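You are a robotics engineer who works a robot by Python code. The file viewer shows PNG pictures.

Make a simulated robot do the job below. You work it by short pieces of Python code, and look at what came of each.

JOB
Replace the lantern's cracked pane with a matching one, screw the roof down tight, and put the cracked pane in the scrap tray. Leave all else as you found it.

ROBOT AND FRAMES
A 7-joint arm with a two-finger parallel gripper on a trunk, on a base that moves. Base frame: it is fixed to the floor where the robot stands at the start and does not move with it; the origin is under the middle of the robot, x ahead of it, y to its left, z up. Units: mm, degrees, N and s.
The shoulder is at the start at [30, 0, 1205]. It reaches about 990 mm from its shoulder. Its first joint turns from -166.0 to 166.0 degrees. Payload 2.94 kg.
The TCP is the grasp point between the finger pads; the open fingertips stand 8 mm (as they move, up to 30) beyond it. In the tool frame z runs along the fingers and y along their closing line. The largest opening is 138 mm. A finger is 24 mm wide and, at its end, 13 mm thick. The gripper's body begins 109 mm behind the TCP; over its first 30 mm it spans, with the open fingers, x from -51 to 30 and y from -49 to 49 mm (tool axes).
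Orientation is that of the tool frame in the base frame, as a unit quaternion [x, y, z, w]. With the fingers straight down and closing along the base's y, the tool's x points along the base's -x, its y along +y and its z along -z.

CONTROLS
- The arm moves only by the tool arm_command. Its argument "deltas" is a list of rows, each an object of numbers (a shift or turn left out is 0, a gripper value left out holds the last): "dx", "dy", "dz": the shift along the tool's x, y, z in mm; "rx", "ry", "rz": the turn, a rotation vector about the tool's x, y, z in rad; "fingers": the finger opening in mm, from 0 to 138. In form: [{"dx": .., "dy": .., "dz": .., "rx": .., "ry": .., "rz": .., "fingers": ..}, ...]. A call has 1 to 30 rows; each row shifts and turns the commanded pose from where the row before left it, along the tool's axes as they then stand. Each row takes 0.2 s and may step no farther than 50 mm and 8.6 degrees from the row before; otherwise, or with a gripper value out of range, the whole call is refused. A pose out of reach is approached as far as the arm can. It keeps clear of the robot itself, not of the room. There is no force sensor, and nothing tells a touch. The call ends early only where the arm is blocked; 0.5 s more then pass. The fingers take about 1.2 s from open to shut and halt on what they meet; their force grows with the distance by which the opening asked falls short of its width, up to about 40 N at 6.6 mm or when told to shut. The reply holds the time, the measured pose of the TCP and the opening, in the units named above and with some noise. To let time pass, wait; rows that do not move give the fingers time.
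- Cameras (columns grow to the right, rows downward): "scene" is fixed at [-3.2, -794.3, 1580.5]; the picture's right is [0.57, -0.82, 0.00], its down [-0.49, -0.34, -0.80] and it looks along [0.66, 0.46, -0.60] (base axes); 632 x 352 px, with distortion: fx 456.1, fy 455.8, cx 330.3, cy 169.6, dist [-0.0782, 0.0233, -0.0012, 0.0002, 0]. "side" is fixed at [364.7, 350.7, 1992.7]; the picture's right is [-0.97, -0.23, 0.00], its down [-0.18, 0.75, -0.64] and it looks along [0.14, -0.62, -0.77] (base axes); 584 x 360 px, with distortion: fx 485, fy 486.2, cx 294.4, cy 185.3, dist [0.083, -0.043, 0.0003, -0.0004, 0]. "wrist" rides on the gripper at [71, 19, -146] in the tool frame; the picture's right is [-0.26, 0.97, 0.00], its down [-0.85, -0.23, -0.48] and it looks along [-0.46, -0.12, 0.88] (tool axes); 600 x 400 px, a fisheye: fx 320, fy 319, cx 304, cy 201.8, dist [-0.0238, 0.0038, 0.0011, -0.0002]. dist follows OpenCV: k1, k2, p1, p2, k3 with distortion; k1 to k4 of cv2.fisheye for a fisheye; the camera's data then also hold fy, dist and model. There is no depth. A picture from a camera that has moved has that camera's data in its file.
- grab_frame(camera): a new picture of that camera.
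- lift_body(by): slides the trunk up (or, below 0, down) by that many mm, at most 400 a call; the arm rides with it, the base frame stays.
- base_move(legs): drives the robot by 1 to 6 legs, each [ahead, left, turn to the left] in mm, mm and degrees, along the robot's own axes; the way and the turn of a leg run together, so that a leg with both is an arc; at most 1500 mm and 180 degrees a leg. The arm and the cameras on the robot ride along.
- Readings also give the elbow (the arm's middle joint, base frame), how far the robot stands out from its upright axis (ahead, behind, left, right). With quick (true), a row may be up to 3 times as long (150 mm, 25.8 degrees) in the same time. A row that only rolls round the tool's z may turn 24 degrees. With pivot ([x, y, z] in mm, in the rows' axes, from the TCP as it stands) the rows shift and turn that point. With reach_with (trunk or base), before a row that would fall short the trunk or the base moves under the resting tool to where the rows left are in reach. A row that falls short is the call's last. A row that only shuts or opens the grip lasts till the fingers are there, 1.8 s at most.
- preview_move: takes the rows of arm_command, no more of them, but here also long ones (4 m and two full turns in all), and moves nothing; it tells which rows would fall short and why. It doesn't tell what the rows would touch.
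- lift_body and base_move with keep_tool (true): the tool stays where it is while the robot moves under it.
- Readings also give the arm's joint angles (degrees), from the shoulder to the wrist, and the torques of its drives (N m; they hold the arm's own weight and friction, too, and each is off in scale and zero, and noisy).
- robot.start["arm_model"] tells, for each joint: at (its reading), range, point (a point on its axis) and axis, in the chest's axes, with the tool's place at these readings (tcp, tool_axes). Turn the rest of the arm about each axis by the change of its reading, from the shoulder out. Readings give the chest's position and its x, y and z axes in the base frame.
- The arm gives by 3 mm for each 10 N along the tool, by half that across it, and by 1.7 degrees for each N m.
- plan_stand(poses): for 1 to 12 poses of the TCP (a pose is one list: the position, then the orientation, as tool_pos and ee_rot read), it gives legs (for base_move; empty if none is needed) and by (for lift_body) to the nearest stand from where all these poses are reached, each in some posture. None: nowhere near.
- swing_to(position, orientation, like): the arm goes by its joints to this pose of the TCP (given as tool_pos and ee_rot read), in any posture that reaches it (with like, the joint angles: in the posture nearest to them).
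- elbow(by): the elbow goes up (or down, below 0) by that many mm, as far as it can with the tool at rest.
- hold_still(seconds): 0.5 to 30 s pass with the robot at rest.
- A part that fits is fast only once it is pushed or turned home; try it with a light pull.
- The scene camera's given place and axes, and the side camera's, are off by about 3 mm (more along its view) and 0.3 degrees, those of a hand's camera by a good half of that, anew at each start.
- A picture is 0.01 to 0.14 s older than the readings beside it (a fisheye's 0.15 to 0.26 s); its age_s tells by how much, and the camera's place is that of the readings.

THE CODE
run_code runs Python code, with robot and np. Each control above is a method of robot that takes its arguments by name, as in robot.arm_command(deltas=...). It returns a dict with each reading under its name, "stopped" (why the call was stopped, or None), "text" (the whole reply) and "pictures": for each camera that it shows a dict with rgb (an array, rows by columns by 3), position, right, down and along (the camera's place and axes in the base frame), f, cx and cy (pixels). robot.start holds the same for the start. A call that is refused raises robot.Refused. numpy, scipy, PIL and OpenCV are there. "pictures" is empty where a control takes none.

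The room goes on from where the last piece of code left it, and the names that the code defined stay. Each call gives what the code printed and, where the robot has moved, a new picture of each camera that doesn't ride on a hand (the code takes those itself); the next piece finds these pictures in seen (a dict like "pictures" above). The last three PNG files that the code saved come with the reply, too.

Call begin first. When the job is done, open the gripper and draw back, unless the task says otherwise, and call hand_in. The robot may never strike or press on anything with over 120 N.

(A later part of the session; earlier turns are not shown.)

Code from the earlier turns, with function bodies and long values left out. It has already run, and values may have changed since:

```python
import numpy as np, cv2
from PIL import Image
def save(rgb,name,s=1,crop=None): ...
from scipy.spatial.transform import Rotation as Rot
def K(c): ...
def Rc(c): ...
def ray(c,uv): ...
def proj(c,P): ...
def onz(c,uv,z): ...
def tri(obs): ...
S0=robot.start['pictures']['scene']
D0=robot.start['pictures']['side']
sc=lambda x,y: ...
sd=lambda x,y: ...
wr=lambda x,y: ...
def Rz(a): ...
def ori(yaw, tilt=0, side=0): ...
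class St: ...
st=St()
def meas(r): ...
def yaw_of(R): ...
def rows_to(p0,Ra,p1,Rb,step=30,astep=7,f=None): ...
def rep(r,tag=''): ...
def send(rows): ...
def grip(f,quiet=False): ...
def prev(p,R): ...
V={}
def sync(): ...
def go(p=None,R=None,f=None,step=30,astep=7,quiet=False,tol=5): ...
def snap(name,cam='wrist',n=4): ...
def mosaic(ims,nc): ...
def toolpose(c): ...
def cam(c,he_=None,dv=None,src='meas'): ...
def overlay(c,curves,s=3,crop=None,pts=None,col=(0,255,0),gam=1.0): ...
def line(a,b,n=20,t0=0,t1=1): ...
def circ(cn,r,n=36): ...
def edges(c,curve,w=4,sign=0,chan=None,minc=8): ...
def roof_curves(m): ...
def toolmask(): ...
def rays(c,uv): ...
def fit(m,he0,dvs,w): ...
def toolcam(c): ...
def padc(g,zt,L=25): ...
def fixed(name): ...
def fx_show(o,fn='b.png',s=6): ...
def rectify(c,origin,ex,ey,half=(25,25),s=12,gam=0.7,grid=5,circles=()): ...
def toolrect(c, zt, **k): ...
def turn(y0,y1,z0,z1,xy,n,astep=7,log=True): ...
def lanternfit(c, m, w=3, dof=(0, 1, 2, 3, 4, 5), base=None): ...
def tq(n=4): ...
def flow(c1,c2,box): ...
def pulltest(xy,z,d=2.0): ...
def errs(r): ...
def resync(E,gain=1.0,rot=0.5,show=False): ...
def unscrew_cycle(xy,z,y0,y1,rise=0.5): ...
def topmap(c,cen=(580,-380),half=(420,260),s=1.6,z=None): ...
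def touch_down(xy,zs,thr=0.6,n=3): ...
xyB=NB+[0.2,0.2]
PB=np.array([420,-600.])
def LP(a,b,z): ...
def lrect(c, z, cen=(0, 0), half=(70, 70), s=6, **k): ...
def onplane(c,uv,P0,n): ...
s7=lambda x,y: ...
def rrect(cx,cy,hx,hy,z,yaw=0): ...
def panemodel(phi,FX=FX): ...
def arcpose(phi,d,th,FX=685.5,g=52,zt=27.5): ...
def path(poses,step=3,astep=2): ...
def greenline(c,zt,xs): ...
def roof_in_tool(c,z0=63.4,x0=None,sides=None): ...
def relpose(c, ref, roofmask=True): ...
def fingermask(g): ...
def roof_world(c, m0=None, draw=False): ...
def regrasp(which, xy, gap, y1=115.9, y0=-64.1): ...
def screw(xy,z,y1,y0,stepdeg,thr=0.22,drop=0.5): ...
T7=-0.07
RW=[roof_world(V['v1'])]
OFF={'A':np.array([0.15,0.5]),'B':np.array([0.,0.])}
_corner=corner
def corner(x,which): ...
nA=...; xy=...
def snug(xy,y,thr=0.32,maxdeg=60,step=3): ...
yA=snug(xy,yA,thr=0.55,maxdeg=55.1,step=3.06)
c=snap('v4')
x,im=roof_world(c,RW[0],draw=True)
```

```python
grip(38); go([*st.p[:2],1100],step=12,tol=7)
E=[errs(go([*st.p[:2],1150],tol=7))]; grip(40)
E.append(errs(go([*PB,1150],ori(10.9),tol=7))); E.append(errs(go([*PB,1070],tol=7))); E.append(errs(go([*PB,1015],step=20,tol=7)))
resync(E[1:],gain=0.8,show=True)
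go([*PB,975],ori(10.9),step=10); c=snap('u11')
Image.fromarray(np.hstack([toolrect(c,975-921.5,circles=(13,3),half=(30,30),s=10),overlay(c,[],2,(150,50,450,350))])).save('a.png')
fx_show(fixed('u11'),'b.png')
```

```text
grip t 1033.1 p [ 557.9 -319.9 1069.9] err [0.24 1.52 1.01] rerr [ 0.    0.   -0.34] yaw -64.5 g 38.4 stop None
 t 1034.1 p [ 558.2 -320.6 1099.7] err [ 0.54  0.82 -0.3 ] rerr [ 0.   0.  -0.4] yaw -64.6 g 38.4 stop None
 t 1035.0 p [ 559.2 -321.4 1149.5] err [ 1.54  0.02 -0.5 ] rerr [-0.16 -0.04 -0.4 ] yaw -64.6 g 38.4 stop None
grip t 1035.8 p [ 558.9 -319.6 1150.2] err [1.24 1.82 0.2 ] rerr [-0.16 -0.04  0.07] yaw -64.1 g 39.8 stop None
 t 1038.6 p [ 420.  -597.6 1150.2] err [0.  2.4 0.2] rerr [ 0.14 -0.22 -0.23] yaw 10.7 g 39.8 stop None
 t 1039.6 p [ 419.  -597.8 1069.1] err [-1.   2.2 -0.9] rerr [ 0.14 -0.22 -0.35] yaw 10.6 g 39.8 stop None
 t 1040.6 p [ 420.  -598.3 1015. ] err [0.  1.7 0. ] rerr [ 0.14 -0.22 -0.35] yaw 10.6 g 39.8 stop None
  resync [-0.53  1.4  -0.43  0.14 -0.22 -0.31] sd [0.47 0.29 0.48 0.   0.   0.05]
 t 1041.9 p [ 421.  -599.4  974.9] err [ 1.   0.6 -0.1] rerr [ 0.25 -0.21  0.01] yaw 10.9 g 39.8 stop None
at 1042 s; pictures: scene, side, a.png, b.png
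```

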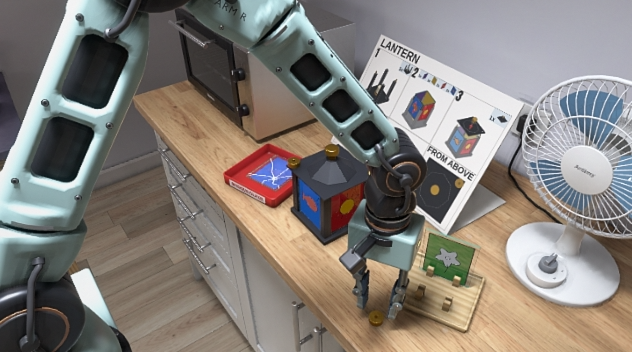

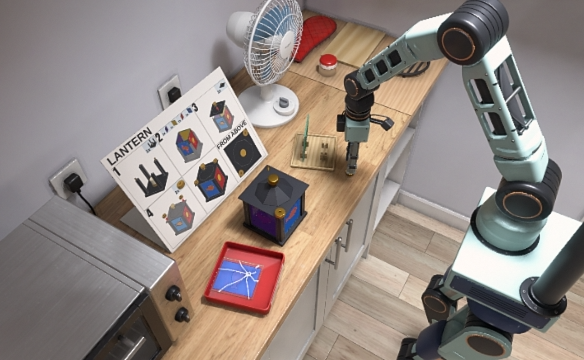

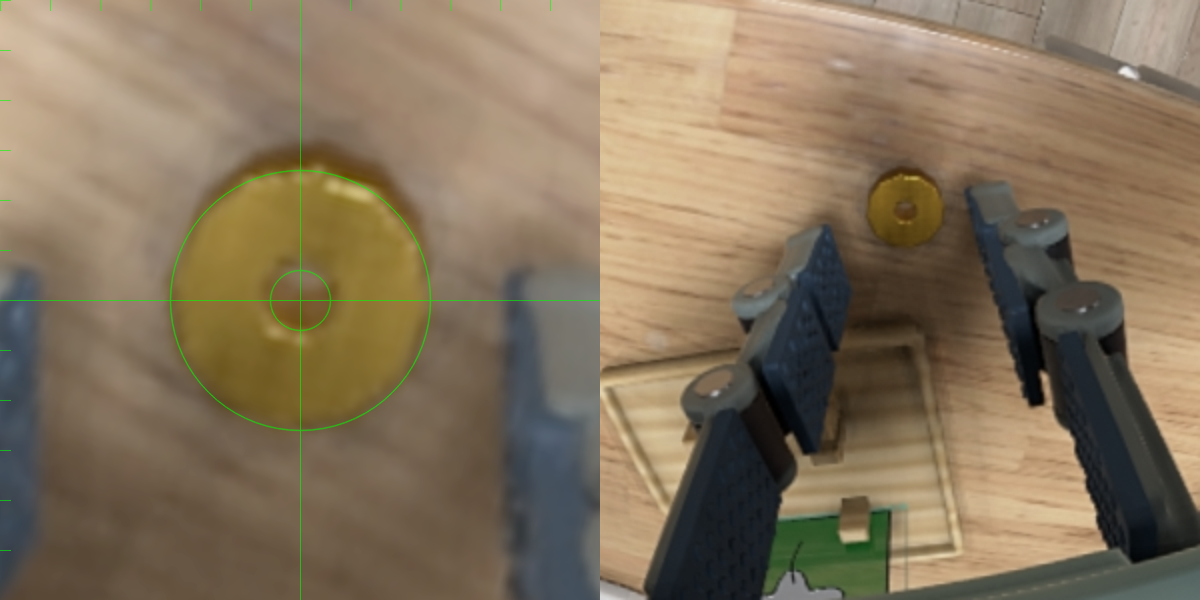

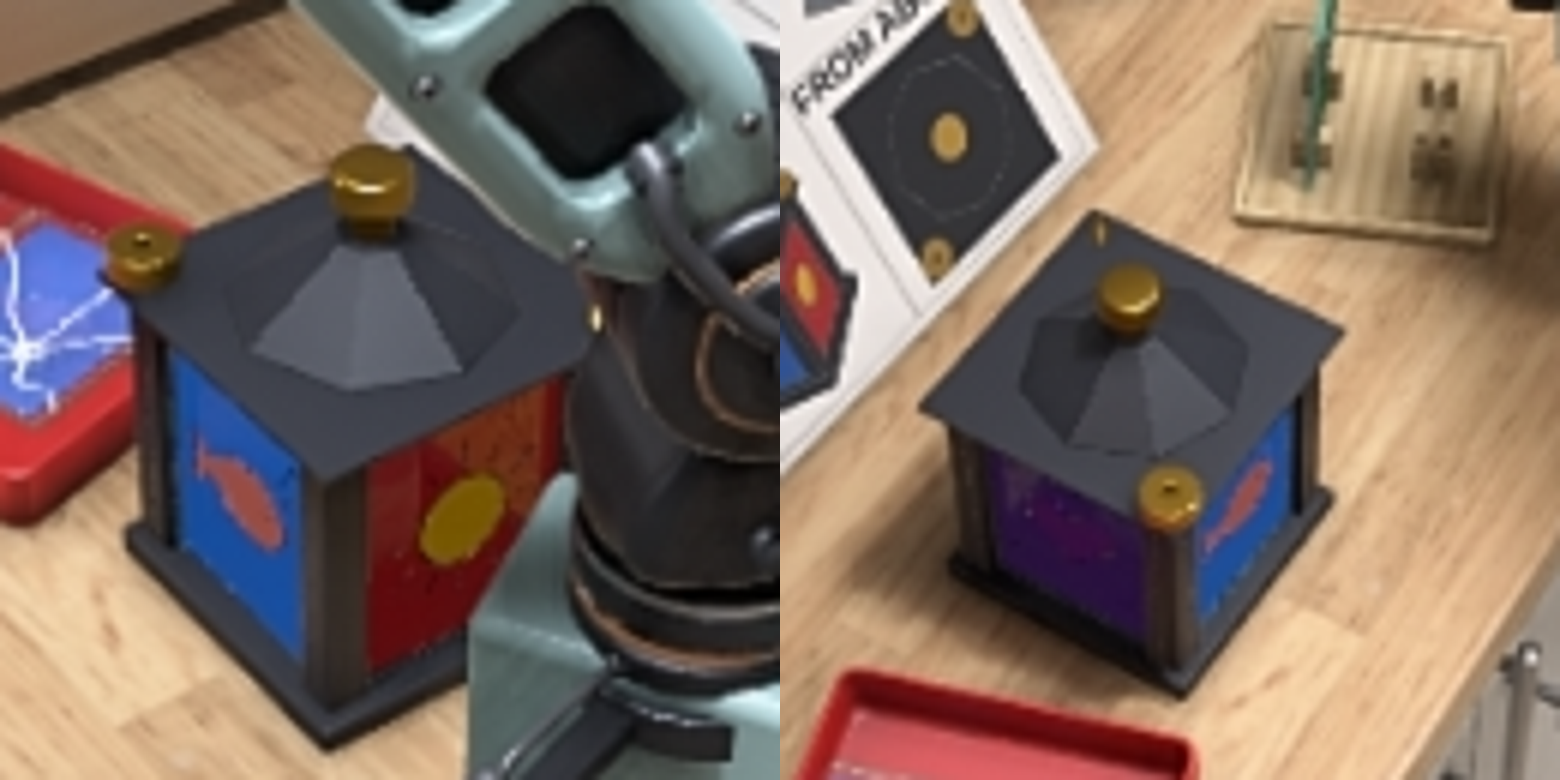

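```python
xy=PB+(Rz(10.9)@[-0.4,0.1,0])[:2]
go([*xy,950],step=6); go([*xy,941.7],step=3)
c=snap('u12'); a=toolrect(c,19.8,circles=(13,3),half=(25,25),s=10)
r=grip(15); assert 23<r['grip_width']<27.5
go([*xy,960],step=6); go([*xy,1060],step=25); go([*xy,1150])
c=snap('u13'); b=toolrect(c,19.8,circles=(13,3),half=(25,25),s=10)
E=[errs(go([*xyB,1150],ori(115.9)))]
E.append(errs(go([*xyB,1140],step=8))); E.append(errs(go([*xyB,1130],step=5)))
resync(E,gain=0.6,show=True)
go([*xyB,1120],ori(115.9),step=4); c=snap('u14')
x,im=roof_world(c,RW[0],draw=True); print(x,corner(x,'B')-xyB)
d=toolrect(c,1120-x[3]-0.5,circles=(3,),half=(25,25),s=10)
Image.fromarray(mosaic([a,b,d,cv2.resize(im,(500,500))],2)).save('a.png')
print(st.last['text'])
```

```text
t 1043.7 p [ 419.  -600.   949.8] err [-0.59 -0.02 -0.2 ] rerr [ 0.24 -0.09  0.12] yaw 11.0 g 39.8 stop None
 t 1044.6 p [ 419.7 -599.5  942.3] err [0.11 0.48 0.6 ] rerr [ 0.14 -0.22  0.01] yaw 10.9 g 39.8 stop None
grip t 1045.8 p [ 419.5 -599.3  942.1] err [-0.09  0.68  0.4 ] rerr [ 0.25 -0.21  0.01] yaw 10.9 g 23.9 stop None
 t 1047.0 p [ 419.5 -598.6  959.5] err [-0.09  1.38 -0.5 ] rerr [ 0.25 -0.21  0.01] yaw 10.9 g 23.9 stop None
 t 1048.2 p [ 420.  -599.7 1059.7] err [ 0.41  0.28 -0.3 ] rerr [ 0.24 -0.09  0.01] yaw 10.9 g 23.9 stop None
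 t 1049.2 p [ 419.4 -600.4 1149.5] err [-0.19 -0.42 -0.5 ] rerr [ 0.24 -0.09  0.01] yaw 10.9 g 23.9 stop None
 t 1053.3 p [ 624.2 -455.5 1149.4] err [ 0.14  1.6  -0.6 ] rerr [-0.04  0.16 -0.17] yaw 115.7 g 23.9 stop None
 t 1054.0 p [ 623.5 -456.1 1140.8] err [-0.56  1.    0.8 ] rerr [-0.04  0.16 -0.17] yaw 115.7 g 23.9 stop None
 t 1054.8 p [ 623.5 -457.8 1129.6] err [-0.56 -0.7  -0.4 ] rerr [-0.04  0.16 -0.32] yaw 115.6 g 23.9 stop None
  resync [-0.53 -0.07 -0.27 -0.04  0.16 -0.22] sd [0.33 0.97 0.62 0.   0.   0.07]
 t 1055.7 p [ 624.3 -456.8 1120.6] err [0.24 0.3  0.6 ] rerr [0.06 0.1  0.25] yaw 116.1 g 23.9 stop None
[ 592.7  -390.14  -19.67 1037.86] [ 1.1  -1.63]
t: 1055.7
tool_pos: [624.3, -456.8, 1120.6]
ee_rot: [0.849, -0.529, -0.001, 0.0]
grip_width: 23.9
joint angles: [-7.2, 37.4, 4.0, 71.6, -2.5, 71.3, -121.7]
joint torques: [1.56, -20.79, 1.05, -8.26, -0.08, -0.01, -0.07]
elbow: [284.0, -422.6, 1472.7]
joints allow a turn about the tool's z of: [320.0, -60.0]
trunk travel left (down, up): [-428.0, 26.0]
robot x, y, heading: [13.7, -376.6, -16.8]
stands out: [664.0, 283.0, 283.0, 283.0]
chest position: [14.5, -376.4, 1207.5]
chest axes: [[0.9575, -0.2885, -0.0001], [0.2885, 0.9575, 0.0], [0.0001, 0.0, 1.0]]
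at 1056 s; pictures: scene, side, a.png
```

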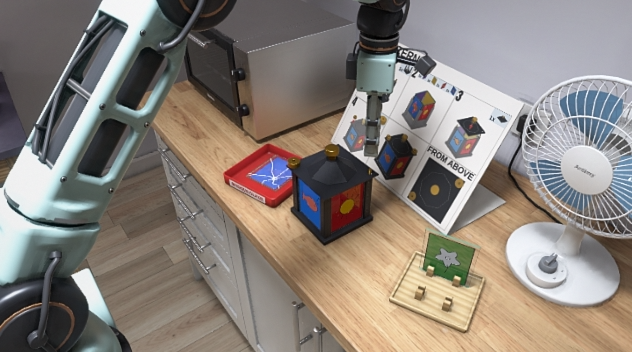

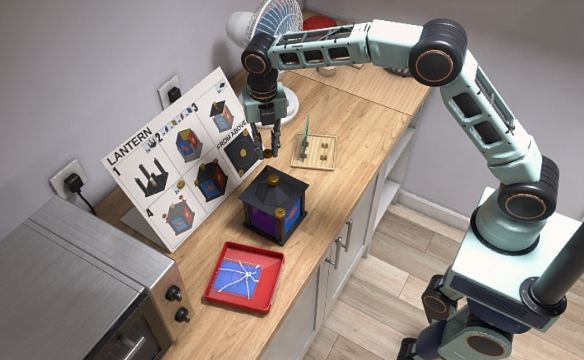

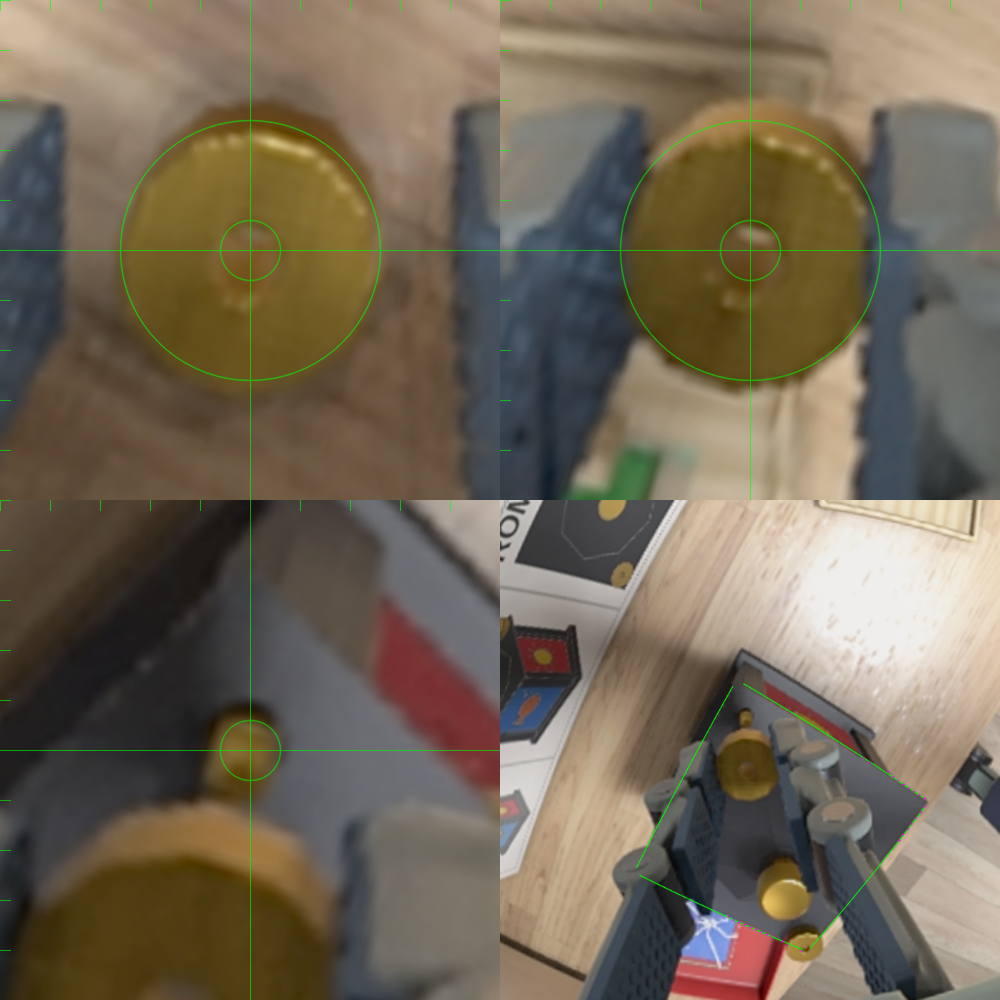

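```python
xy=xyB+[0.85,-0.9]
go([*xy,1117],step=2); c=snap('u15'); x=roof_world(c,RW[0]); print(x,corner(x,'B')-xy)
d=toolrect(c,1117-1037.8,circles=(3,),half=(20,20),s=12)
go([*xy,1095],step=6); go([*xy,1083],step=3)
zc=touch_down(xy,[1081,1079.5,1078,1076.5,1075,1074,1073,1072,1071,1070,1069],thr=0.9)
print(zc)
c=snap('u16'); x=roof_world(c,RW[0]); print(x,corner(x,'B')-xy)
o=fixed('u16')
Image.fromarray(np.hstack([d,toolrect(c,19.8,circles=(13,3),half=(20,20),s=12),overlay(o['scene'],[],12,(350,150,390,190),gam=0.7)])).save('a.png')
```

```text
t 1057.1 p [ 624.7 -457.8 1117.3] err [-0.21  0.2   0.3 ] rerr [0.06 0.1  0.25] yaw 116.1 g 23.9 stop None
[ 592.03 -390.01  -19.5  1037.85] [-0.22 -0.49]
 t 1058.7 p [ 626.8 -457.9 1094.7] err [ 1.89  0.1  -0.3 ] rerr [0.06 0.1  0.25] yaw 116.1 g 23.9 stop None
 t 1059.8 p [ 625.3 -457.3 1082.8] err [ 0.39  0.7  -0.2 ] rerr [0.06 0.1  0.25] yaw 116.1 g 23.9 stop None
1081 [624.9, -458.0, 1080.7] [-0.27  0.06 -0.09  0.14  0.03 -0.04  0.02]
1079.5 [625.5, -457.5, 1078.8] [-0.17  0.26 -0.07  0.18  0.05 -0.01  0.  ]
1078 [624.3, -457.3, 1078.2] [-0.22  0.33 -0.2   0.05  0.02  0.02 -0.03]
1076.5 [624.7, -456.5, 1076.5] [-0.01  0.01 -0.22  0.13  0.02  0.05  0.01]
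1075 [625.0, -456.8, 1075.0] [ 0.05  0.16 -0.2   0.32  0.01 -0.02  0.01]
1074 [625.4, -456.7, 1074.1] [-0.04  0.13 -0.43  0.07 -0.07 -0.18 -0.  ]
1073 [624.4, -457.7, 1073.3] [ 0.77  0.06 -0.81 -0.6  -0.37 -0.63  0.02]
1072 [622.6, -455.5, 1071.7] [ 0.35  0.06 -0.41  0.02 -0.15 -0.37 -0.02]
1071 [622.7, -455.5, 1071.7] [ 0.17  0.78 -0.42 -0.31 -0.12 -0.96 -0.02]
1070 [622.7, -455.5, 1071.7] [ 0.72  2.02 -0.89  0.62 -0.34 -0.64  0.01]
1070
[ 593.07 -390.89  -19.59 1036.02] [ 0.72 -1.42]
at 1082 s; pictures: scene, side, a.png
```

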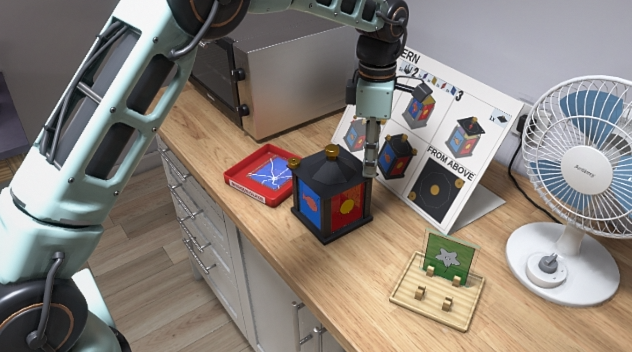

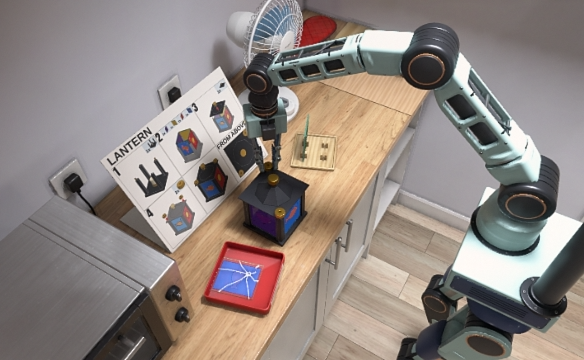

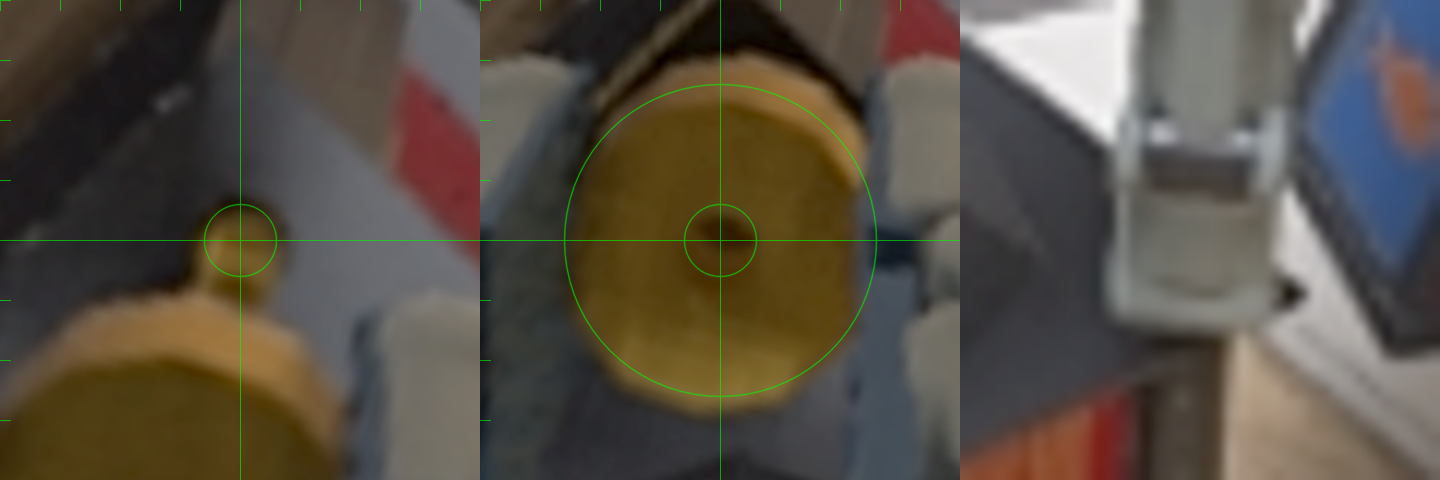

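```python
S=np.array([624.1,-456.9]); ecc=np.array([-0.6,-0.2,0])
for k in range(0,10):
    y=115.9-20*k; R=ori(y); p=S-(R@ecc)[:2]
    r=go([*p,1070.3-0.07*k],R,astep=6,quiet=True,tol=7); print(round(y),np.array(r['tool_pos'])-st.p,r['grip_width'],r['joint torques'])
xy=st.p[:2].copy(); z=st.p[2]
c=snap('v11'); x=roof_world(c,RW[0]); print(x,corner(x,'B')-xy,'height',st.p[2]-x[3])
dz=pulltest(xy,z,3.5)
x=roof_world(V['p2'],RW[0]); print('height',st.p[2]-x[3])
for nme,box in dict(dome=(255,110,320,140),corner=(400,2,445,40),knob=(210,5,300,88)).items(): print(nme,flow(V['p1'],V['p2'],box))
go([*xy,z+1.5],step=1,tol=7)
```

```text
116 [-1.58  2.03  1.4 ] 23.9 [0.92, -18.84, 0.69, -6.9, -0.27, -0.27, -0.08]
96 [-1.36  1.92  1.47] 23.9 [1.03, -19.33, 0.0, -7.09, -0.1, -0.29, -0.01]
76 [-1.26  1.83  1.44] 23.9 [0.83, -18.6, -0.11, -7.25, -0.01, -0.28, -0.05]
56 [-1.2   1.78  1.41] 23.9 [0.82, -18.93, -0.08, -7.5, 0.11, -0.37, 0.01]
36 [-1.2   1.59  1.48] 23.9 [1.11, -19.44, -1.01, -7.13, -0.04, -0.43, -0.04]
16 [-1.27  1.57  1.45] 23.9 [0.74, -17.82, -0.73, -6.71, 0.03, 0.37, 0.01]
-4 [-1.32  1.46  1.52] 23.9 [0.51, -18.0, -0.8, -5.82, 0.21, 0.28, -0.01]
-24 [-1.43  1.27  1.49] 23.9 [0.58, -17.84, -0.53, -6.37, 0.46, 0.64, -0.03]
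-44 [-1.61  1.24  1.46] 23.9 [-0.12, -17.09, -1.66, -5.59, 0.25, 0.57, -0.05]
-64 [-1.72  1.27  1.53] 23.9 [0.28, -18.11, -1.34, -6.29, 0.5, 0.78, -0.04]
[ 591.78 -388.45  -19.24 1036.  ] [ 0.74 -0.5 ] height 33.67309952078767
  pull dz 0.0 z 1071.2 tq2 -18.58 -22.27
height 33.74813435604278
dome [ 0.09 -0.02  1.  ]
corner [0.21 0.05 1.  ]
knob [-0.08  0.06  1.  ]
 t 1095.5 p [ 622.3 -455.  1071.2] err [-1.72  1.27  0.03] rerr [-0.38 -0.17  0.09] yaw -64.0 g 23.9 stop None
at 1096 s; pictures: scene, side
```

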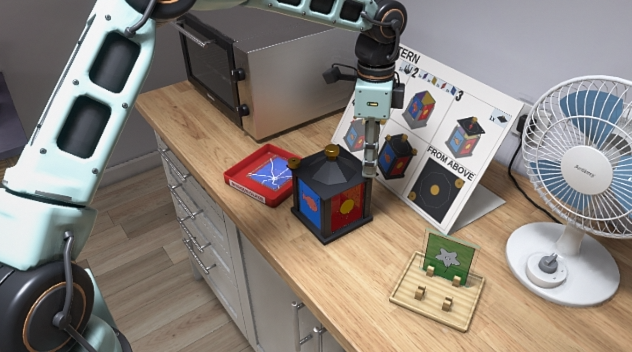

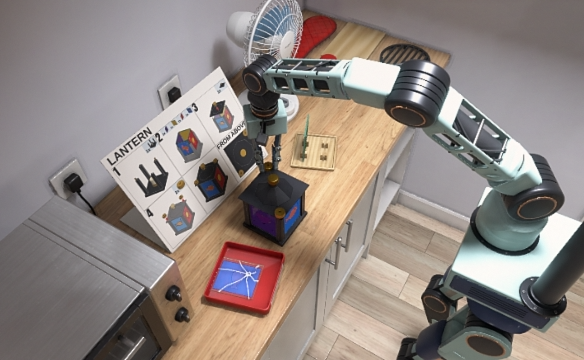

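```python
def regraspB(gap,y1=115.9):
    grip(38,quiet=True); z=st.p[2]
    go([*st.p[:2],z+24],step=12,quiet=True,tol=7)
    c=snap('hov',n=2); x=roof_world(c,RW[0]); d=corner(x,'B')-st.p[:2]
    assert np.abs(d).max()<5 and abs(x[3]-1037)<4.5,(x,d)
    HV.append(toolrect(c,st.p[2]-x[3]-12.7-gap,circles=(13,3),half=(22,22),s=7))
    st.p[2]+=1037-x[3]; x[3]=1037; RW[0]=x; xy=st.p[:2]+d; E=[]
    for y in np.linspace(yaw_of(st.R),y1,4)[1:]: E.append(errs(go(R=ori(y),astep=20,quiet=True,tol=7)))
    e=np.mean(E,0); st.R=Rot.from_rotvec(np.radians(0.5*e[3:])).as_matrix()@st.R
    z=1037+31.8+gap
    go([*xy,z+5],ori(y1),step=10,quiet=True,tol=7); go([*xy,z],step=3,quiet=True,tol=7)
    c=snap('pre',n=2); PRE.append(toolrect(c,19.4,circles=(13,3),half=(22,22),s=7))
    r=grip(15,quiet=True)
    print('roof',x,'d',d,'grip',r['grip_width'],r['joint torques'])
    assert 23<r['grip_width']<27.5
    return xy,z
HV=[];PRE=[]; nB=1
for i in range(2):
    xy,z=regraspB(4.0-0.5*nB)
    y=screw(xy,z,115.9,-64.1,20); nB+=1; print('half turns',nB)
    if y is not None: break
Image.fromarray(mosaic(HV+PRE,4)).save('a.png')
```

```text
roof [ 592.94 -389.79  -19.24 1037.  ] d [ 1.89 -1.85] grip 23.9 [0.7, -21.3, 1.52, -8.58, 0.09, -0.4, -0.06]
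torque [0.05, -0.03, 0.05, 0.01, 0.06, 0.07, 0.06, 0.0, 0.02] tq [1.21, -20.5, -3.72, -8.41, 0.03, -1.22, -0.05] g 23.9
half turns 2
roof [ 592.72 -389.32  -19.13 1037.  ] d [-0.08  0.54] grip 23.9 [0.76, -20.66, 1.55, -8.96, 0.22, -0.44, -0.03]
torque [0.06, 0.01, 0.06, 0.03, 0.03, 0.03, 0.02, -0.01, 0.04] tq [1.14, -20.39, -3.55, -7.87, 0.15, -0.66, -0.03] g 23.9
half turns 3
at 1132 s; pictures: scene, side, a.png
```

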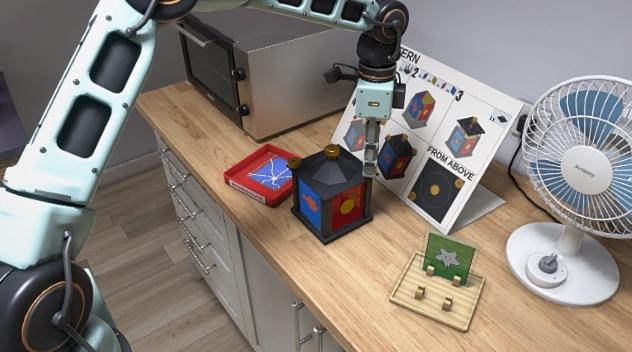

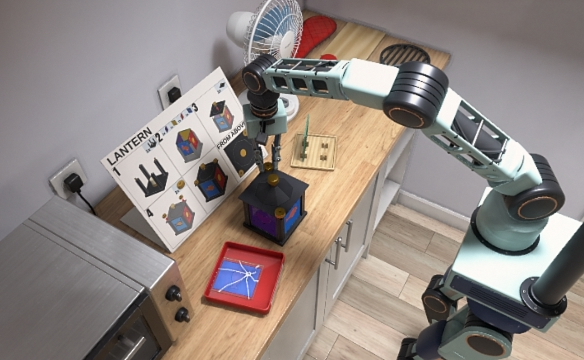

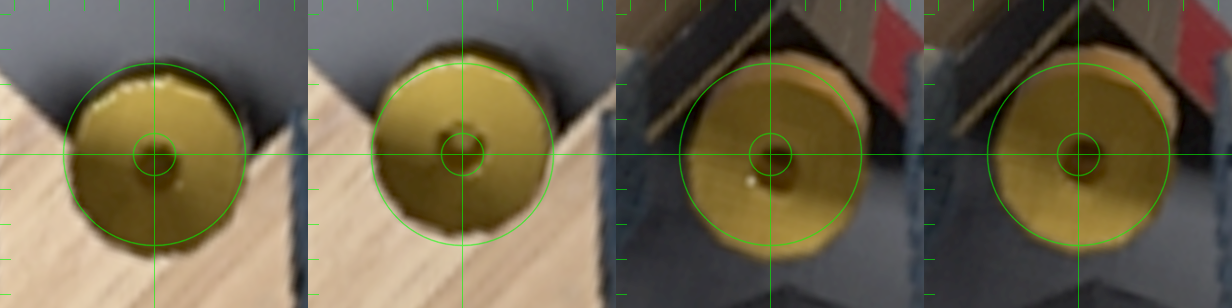

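```python
OFF['B']=np.array([-1.0,0.8]); HV=[];PRE=[]
for i in range(7):
    xy,z=regraspB(max(4.0-0.5*nB,0.3))
    y=screw(xy,z,115.9,-64.1,20 if nB<6 else 6,thr=0.22,drop=0.5 if nB<8 else 0.2); nB+=1; print('half turns',nB)
    if y is not None: break
Image.fromarray(mosaic(PRE,4)).save('a.png')
yB=y
```

```text
roof [ 592.42 -389.64  -18.8  1037.  ] d [-0.91  0.67] grip 23.6 [0.73, -20.18, 0.86, -8.57, 0.08, -0.15, -0.03]
torque [0.02, 0.15, 0.06, 0.06, 0.02, 0.06, 0.04, 0.02, -0.06] tq [-0.69, -19.1, -2.39, -6.41, 0.39, 0.95, -0.13] g 23.6
half turns 4
roof [ 592.93 -389.63  -18.92 1037.  ] d [ 0.37 -0.05] grip 24.0 [1.19, -20.46, 0.7, -8.03, -0.02, -0.09, -0.1]
torque [0.04, -0.01, 0.03, 0.01, 0.05, 0.03, -0.05, 0.0, 0.09] tq [-0.64, -20.81, -2.7, -7.11, 0.42, 0.75, 0.02] g 24.0
half turns 5
roof [ 593.35 -389.72  -18.84 1037.  ] d [ 0.51 -0.05] grip 24.1 [0.93, -21.38, 0.9, -8.45, 0.17, -0.46, -0.12]
torque [0.0, -0.05, 0.06, 0.04, 0.0, 0.03, 0.06, 0.0, 0.06] tq [-0.06, -19.68, -3.37, -8.14, 0.44, -0.33, -0.01] g 24.1
half turns 6
roof [ 592.61 -389.7   -18.47 1037.  ] d [-0.3   0.23] grip 24.3 [1.14, -20.96, 0.42, -8.13, 0.09, -0.38, -0.09]
torque [0.01, 0.1, 0.04, -0.04, -0.02, 0.04, 0.03, 0.06, 0.0, 0.12, 0.02, 0.06, 0.1, 0.02, 0.03, 0.01, 0.02, 0.06, 0.03, -0.01, 0.0, -0.05, 0.02, 0.0, 0.0, 0.03, 0.03, 0.03, -0.03, 0.05] tq [-1.1, -19.7, -2.38, -6.82, 0.68, 0.38, -0.02] g 24.3
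half turns 7
roof [ 592.19 -390.28  -18.77 1037.  ] d [-0.78 -0.75] grip 24.0 [1.56, -20.9, -0.16, -7.3, -0.12, 0.19, -0.07]
torque [0.03, 0.07, 0.06, 0.03, 0.03, 0.09, -0.02, 0.06, 0.01, -0.01, 0.02, 0.03, -0.01, 0.05, -0.01, 0.03, 0.0, 0.07, -0.06, 0.06, -0.01, 0.0, 0.02, 0.05, 0.03, 0.07, 0.1, 0.07, 0.02, 0.15] tq [0.43, -19.03, -3.22, -5.82, 0.26, 0.88, 0.08] g 24.0
half turns 8
roof [ 592.22 -390.07  -18.82 1037.  ] d [-0.03  0.18] grip 24.0 [1.0, -20.53, -0.11, -7.99, -0.05, 0.16, -0.08]
torque [0.07, 0.18, 0.15, 0.17, 0.2, 0.18, 0.27] at yaw 73.9
half turns 9
at 1254 s; pictures: scene, side, a.png
```

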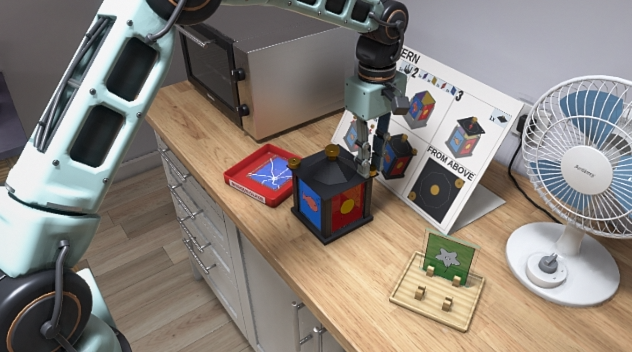

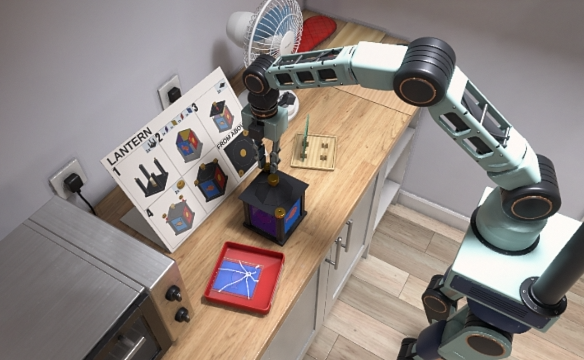

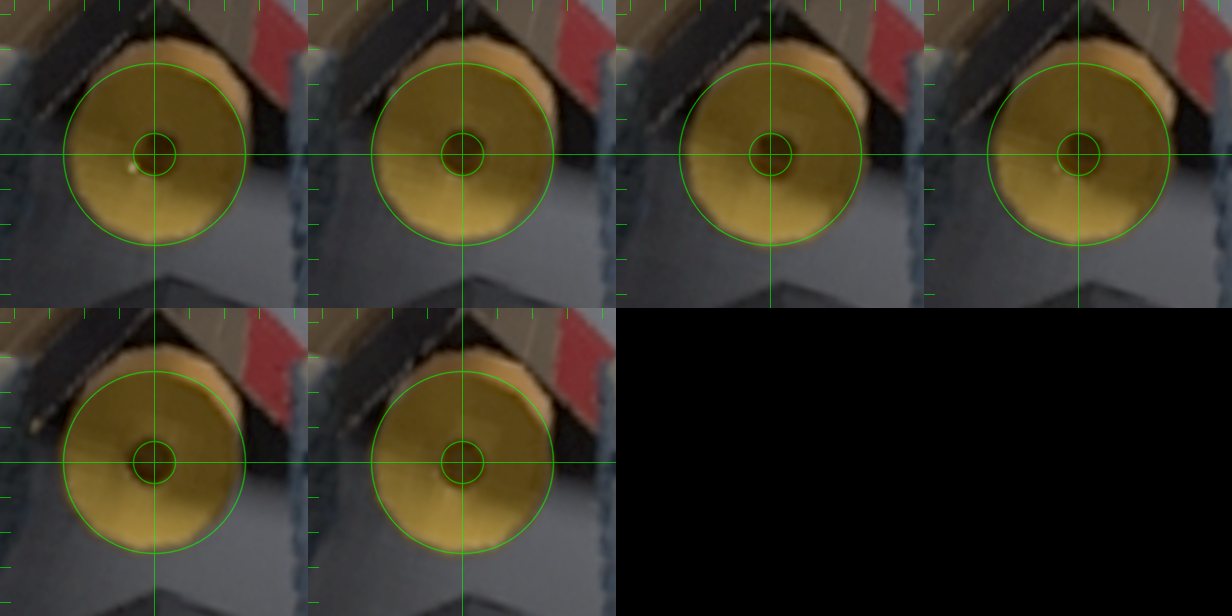

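```python
yB=snug(xy,yB,thr=0.52,maxdeg=138.1,step=4.6)
c=snap('v14'); x,im=roof_world(c,RW[0],draw=True); print(x,yB)
Image.fromarray(im).save('a.png')
```

```text
yaw 69 t 0.22 lantern dyaw 0.14 tool lag -0.17 g 24.0 [0.75, -19.58, -0.83, -6.59, 0.18, 0.97]
yaw 65 t 0.22 lantern dyaw -0.28 tool lag 0.14 g 24.0 [0.71, -20.13, -0.56, -6.48, 0.21, 0.99]
yaw 60 t 0.22 lantern dyaw -0.21 tool lag 0.00 g 24.0 [1.17, -19.61, -2.16, -6.7, -0.15, 0.79]
yaw 56 t 0.25 lantern dyaw -0.13 tool lag -0.06 g 24.0 [1.45, -19.51, -1.52, -7.86, 0.03, 0.37]
yaw 51 t 0.19 lantern dyaw 0.00 tool lag -0.23 g 24.0 [0.81, -19.83, -1.4, -7.8, 0.1, 0.02]
yaw 46 t 0.17 lantern dyaw -0.07 tool lag 0.01 g 24.0 [0.33, -20.6, -1.09, -6.58, 0.31, 0.36]
yaw 42 t 0.28 lantern dyaw -0.14 tool lag -0.12 g 24.0 [-0.03, -19.82, -1.17, -7.17, 0.28, 0.87]
yaw 37 t 0.25 lantern dyaw -0.01 tool lag -0.12 g 24.0 [0.6, -19.77, -1.96, -5.98, 0.11, 1.11]
yaw 33 t 0.28 lantern dyaw -0.36 tool lag 0.13 g 24.0 [0.7, -20.03, -1.51, -5.84, 0.28, 1.08]
yaw 28 t 0.24 lantern dyaw -0.29 tool lag 0.12 g 24.0 [0.36, -20.05, -1.68, -6.03, 0.25, 0.97]
yaw 23 t 0.26 lantern dyaw -0.20 tool lag 0.13 g 24.0 [-0.32, -20.28, -1.62, -6.32, 0.44, 0.72]
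yaw 19 t 0.30 lantern dyaw -0.27 tool lag 0.06 g 24.0 [-0.24, -19.58, -1.77, -6.72, 0.45, 0.86]
yaw 14 t 0.35 lantern dyaw -0.33 tool lag 0.26 g 24.0 [-0.05, -19.93, -1.65, -6.67, 0.57, 0.77]
yaw 10 t 0.37 lantern dyaw -0.26 tool lag 0.13 g 24.2 [0.18, -20.18, -1.74, -6.41, 0.53, 0.68]
yaw 5 t 0.35 lantern dyaw -0.41 tool lag 0.26 g 24.2 [1.03, -19.96, -2.38, -6.62, 0.46, 0.16]
yaw 0 t 0.38 lantern dyaw -0.40 tool lag 0.16 g 24.2 [1.39, -19.96, -2.84, -6.76, 0.2, 0.08]
yaw -4 t 0.34 lantern dyaw -0.16 tool lag -0.06 g 24.2 [0.85, -20.0, -2.5, -7.75, 0.29, 0.15]
yaw -9 t 0.41 lantern dyaw -0.44 tool lag 0.18 g 24.2 [1.47, -19.68, -3.45, -7.52, 0.15, 0.18]
yaw -13 t 0.44 lantern dyaw -0.40 tool lag 0.17 g 24.2 [1.22, -19.45, -3.15, -7.51, 0.17, 0.16]
yaw -18 t 0.42 lantern dyaw -0.34 tool lag 0.04 g 24.2 [0.19, -20.14, -2.09, -6.53, 0.51, 0.7]
yaw -23 t 0.53 lantern dyaw -0.32 tool lag 0.10 g 24.2 [-0.32, -19.57, -2.16, -6.92, 0.69, 0.74]
yaw -27 t 0.48 lantern dyaw -0.50 tool lag 0.23 g 24.2 [0.76, -19.21, -3.09, -6.47, 0.46, 0.79]
yaw -32 t 0.48 lantern dyaw -0.57 tool lag 0.32 g 24.2 [-0.12, -19.8, -2.44, -6.43, 0.58, 0.65]
yaw -36 t 0.53 lantern dyaw -0.47 tool lag 0.25 g 24.2 [0.09, -19.79, -2.65, -6.11, 0.51, 0.75]
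yaw -41 t 0.55 lantern dyaw -0.53 tool lag 0.24 g 24.2 [0.06, -19.78, -2.52, -6.46, 0.78, 0.75]
[ 592.46 -389.19  -19.14 1037.68] -41.1
at 1284 s; pictures: scene, side, a.png
```

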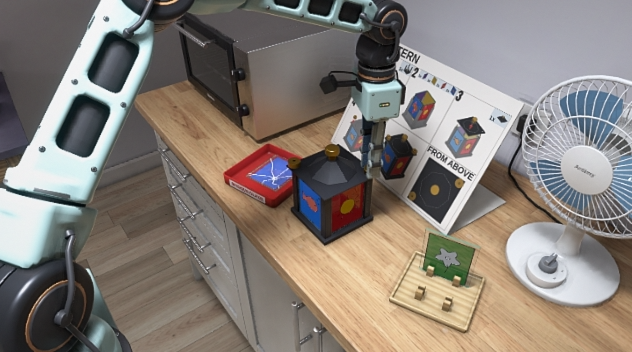

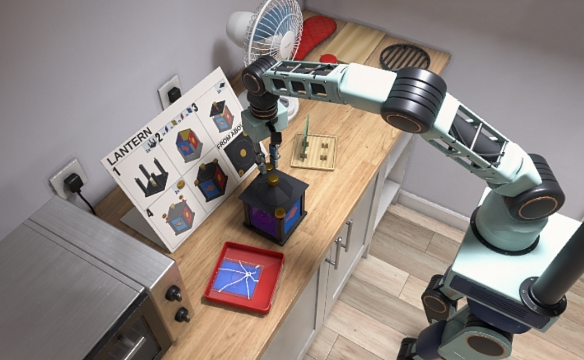

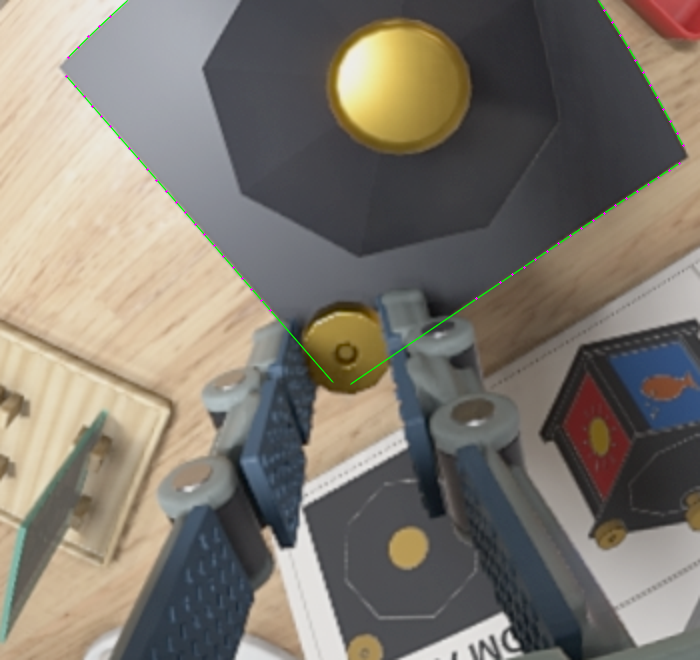

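```python
grip(36); go([*st.p[:2],1100],step=12,tol=7); go([*st.p[:2],1140],tol=7); grip(39)
go([*corner(RW[0],'A'),1140],ori(25.9),tol=7); go(R=ori(115.9),tol=7)
go([*st.p[:2],1095],step=15,tol=7)
for z in (1095,1074):
    go([*st.p[:2],z],step=8,tol=7)
    c=snap('hov',n=2); x=roof_world(c,RW[0]); d=corner(x,'A')-st.p[:2]; print(x,d)
    assert np.abs(d).max()<5 and abs(x[3]-1037)<4.5
    st.p[2]+=1037-x[3]; x[3]=1037; RW[0]=x
    go([*(st.p[:2]+d),z],tol=7)
xy=st.p[:2].copy()
go([*xy,1069],step=3,tol=7); c=snap('pre'); a=toolrect(c,19.4,circles=(13,3),half=(22,22),s=10)
r=grip(15); assert 23<r['grip_width']<27.5
y=snug(xy,115.9,thr=0.45,maxdeg=12.1,step=2)
c=snap('post'); Image.fromarray(np.hstack([a,toolrect(c,19.4,circles=(13,3),half=(22,22),s=10)])).save('a.png')
```

```text
grip t 1284.5 p [ 624.3 -455.4 1068.6] err [-0.39  1.96 -0.45] rerr [-0.32  0.12 -0.27] yaw -41.4 g 36.4 stop None
 t 1285.5 p [ 623.6 -456.2 1100.2] err [-1.09  1.16  0.2 ] rerr [-0.32  0.12 -0.27] yaw -41.4 g 36.4 stop None
 t 1286.2 p [ 623.1 -456.3 1141. ] err [-1.59  1.06  1.  ] rerr [-0.21  0.08 -0.48] yaw -41.6 g 36.4 stop None
grip t 1286.9 p [ 623.3 -456.4 1140.8] err [-1.39  0.96  0.8 ] rerr [-0.21  0.08 -0.48] yaw -41.6 g 39.4 stop None
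 t 1289.4 p [ 559.2 -321.  1140.7] err [0.31 0.48 0.7 ] rerr [-0.05  0.22 -0.25] yaw 25.7 g 39.4 stop None
 t 1292.4 p [ 559.3 -320.7 1140.4] err [0.41 0.78 0.4 ] rerr [-0.26  0.02 -0.07] yaw 115.8 g 39.4 stop None
 t 1293.4 p [ 559.3 -322.  1094.5] err [ 0.41 -0.52 -0.5 ] rerr [-0.1   0.06 -0.42] yaw 115.5 g 39.4 stop None
 t 1293.6 p [ 559.3 -321.9 1094.7] err [ 0.41 -0.42 -0.3 ] rerr [-0.16 -0.04 -0.32] yaw 115.6 g 39.4 stop None
[ 592.38 -389.71  -18.63 1036.72] [-0.06  0.25]
 t 1294.6 p [ 558.  -320.1 1092.9] err [-0.82  1.13 -2.1 ] rerr [-0.16 -0.04 -0.32] yaw 115.6 g 39.4 stop None
 t 1295.6 p [ 557.8 -319.  1073.4] err [-1.02  2.23 -0.6 ] rerr [-0.1   0.06 -0.32] yaw 115.6 g 39.4 stop None
[ 592.8  -390.61  -18.6  1036.82] [ 0.39 -0.92]
 t 1296.6 p [ 558.7 -321.1 1072. ] err [-0.51  1.05 -2.  ] rerr [-0.16 -0.04 -0.32] yaw 115.6 g 39.5 stop None
 t 1297.3 p [ 559.2 -320.9 1067.9] err [-0.01  1.25 -1.1 ] rerr [-0.16 -0.04 -0.32] yaw 115.6 g 39.5 stop None
grip t 1298.6 p [ 558.8 -321.  1068.2] err [-0.41  1.15 -0.8 ] rerr [-0.26  0.02 -0.17] yaw 115.7 g 24.5 stop None
yaw 114 t 0.51 lantern dyaw -0.61 tool lag 0.34 g 25.0 [1.29, -17.77, -0.79, -7.9, 0.42, 0.0]
yaw 112 t 0.55 lantern dyaw -0.67 tool lag 0.27 g 25.0 [0.96, -17.42, -0.86, -7.76, 0.37, 0.1]
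at 1302 s; pictures: scene, side, a.png
```

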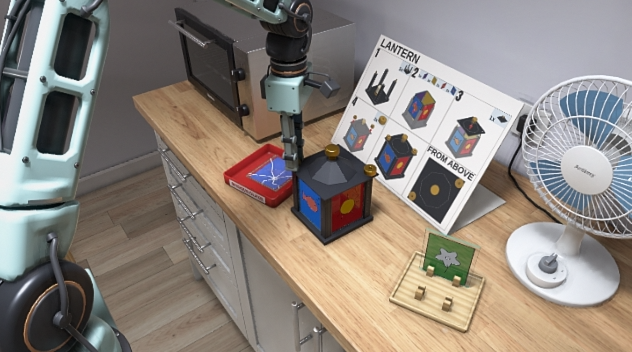

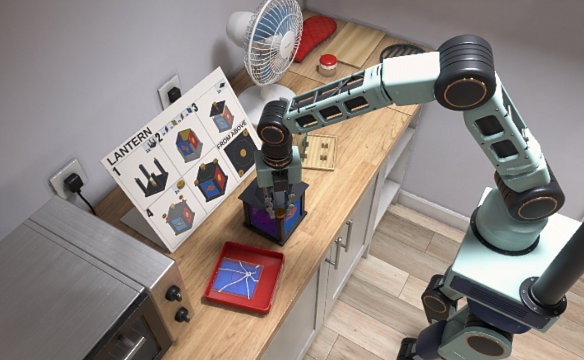

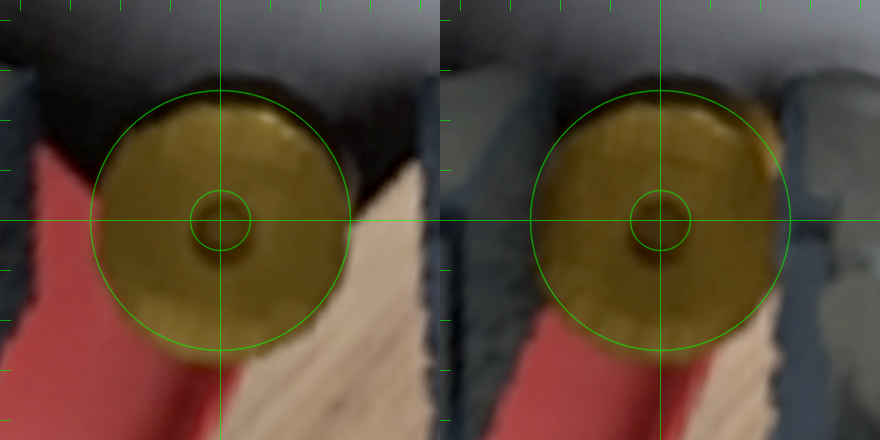

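```python
grip(38); go([*st.p[:2],1100],step=12,tol=7); go([*st.p[:2],1150],tol=7)
go(R=ori(25.9),tol=7); go([470,-350,1150],ori(-19,-25),tol=7); grip(138)
go([470,-350,1100],tol=7); c=snap('z1')
a=np.ascontiguousarray(overlay(V['e1'],[],3,(190,60,450,310),gam=0.75)[::-1,::-1]); b=np.ascontiguousarray(overlay(c,[],3,(190,60,450,310),gam=0.75)[::-1,::-1])
Image.fromarray(np.hstack([a,b])).save('a.png')
go([450,-360,1170],tol=7); go([380,-400,1240],ori(-19),tol=7)
robot.hold_still(seconds=3)
o=fixed('end'); c=snap('z2')
Image.fromarray(np.vstack([overlay(S0,[],2.6,(130,20,632,352)),overlay(o['scene'],[],2.6,(130,20,632,352))])).save('b.png')
Image.fromarray(np.hstack([overlay(D0,[],2.6,(90,0,440,340)),overlay(o['side'],[],2.6,(90,0,440,340))])).save('c.png')
print(st.last['text'])
```

```text
grip t 1302.2 p [ 557.5 -320.3 1068.1] err [-1.71  1.85 -0.9 ] rerr [-0.03  0.16 -0.14] yaw 111.8 g 37.6 stop None
 t 1303.1 p [ 558.8 -320.  1100. ] err [-0.41  2.15  0.  ] rerr [-0.03  0.16 -0.14] yaw 111.8 g 37.6 stop None
 t 1304.0 p [ 558.  -319.2 1148.2] err [-1.21  2.95 -1.8 ] rerr [-0.09  0.06 -0.14] yaw 111.8 g 37.6 stop None
 t 1307.0 p [ 559.3 -320.1 1149.9] err [ 0.09  2.05 -0.1 ] rerr [ 0.16 -0.2  -0.47] yaw 25.4 g 37.6 stop None
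 t 1309.1 p [ 470.4 -348.4 1149.1] err [ 0.4  1.6 -0.9] rerr [-0.2   0.09 -0.26] yaw -19.3 g 37.6 stop None
grip t 1310.2 p [ 470.  -348.8 1149.4] err [ 0.   1.2 -0.6] rerr [-0.07  0.18 -0.24] yaw -19.2 g 137.7 stop None
 t 1311.1 p [ 469.  -348.9 1100. ] err [-1.   1.1  0. ] rerr [-0.19 -0.05 -0.39] yaw -19.4 g 137.7 stop None
 t 1312.7 p [ 449.8 -359.  1169.3] err [-0.2  1.  -0.7] rerr [-0.22  0.09 -0.15] yaw -19.2 g 137.7 stop None
 t 1314.0 p [ 378.9 -397.1 1240.2] err [-1.1  2.9  0.2] rerr [ 0.09 -0.13 -0.  ] yaw -19.0 g 137.7 stop None
t: 1314.0
tool_pos: [378.9, -397.1, 1240.2]
ee_rot: [0.165, 0.986, 0.001, 0.001]
grip_width: 137.7
joint angles: [-72.7, -11.9, -50.6, 111.9, -9.3, 75.7, 27.2]
joint torques: [1.29, -3.57, 2.75, -8.29, -0.03, 0.14, -0.07]
elbow: [34.6, -442.4, 1563.5]
joints allow a turn about the tool's z of: [150.0, -250.0]
trunk travel left (down, up): [-428.0, 26.0]
robot x, y, heading: [13.7, -376.6, -16.8]
stands out: [409.0, 283.0, 283.0, 283.0]
chest position: [12.4, -376.0, 1208.4]
chest axes: [[0.9575, -0.2885, 0.0], [0.2885, 0.9575, -0.0001], [0.0001, 0.0001, 1.0]]
at 1317 s; pictures: scene, side, a.png, b.png, c.png
```

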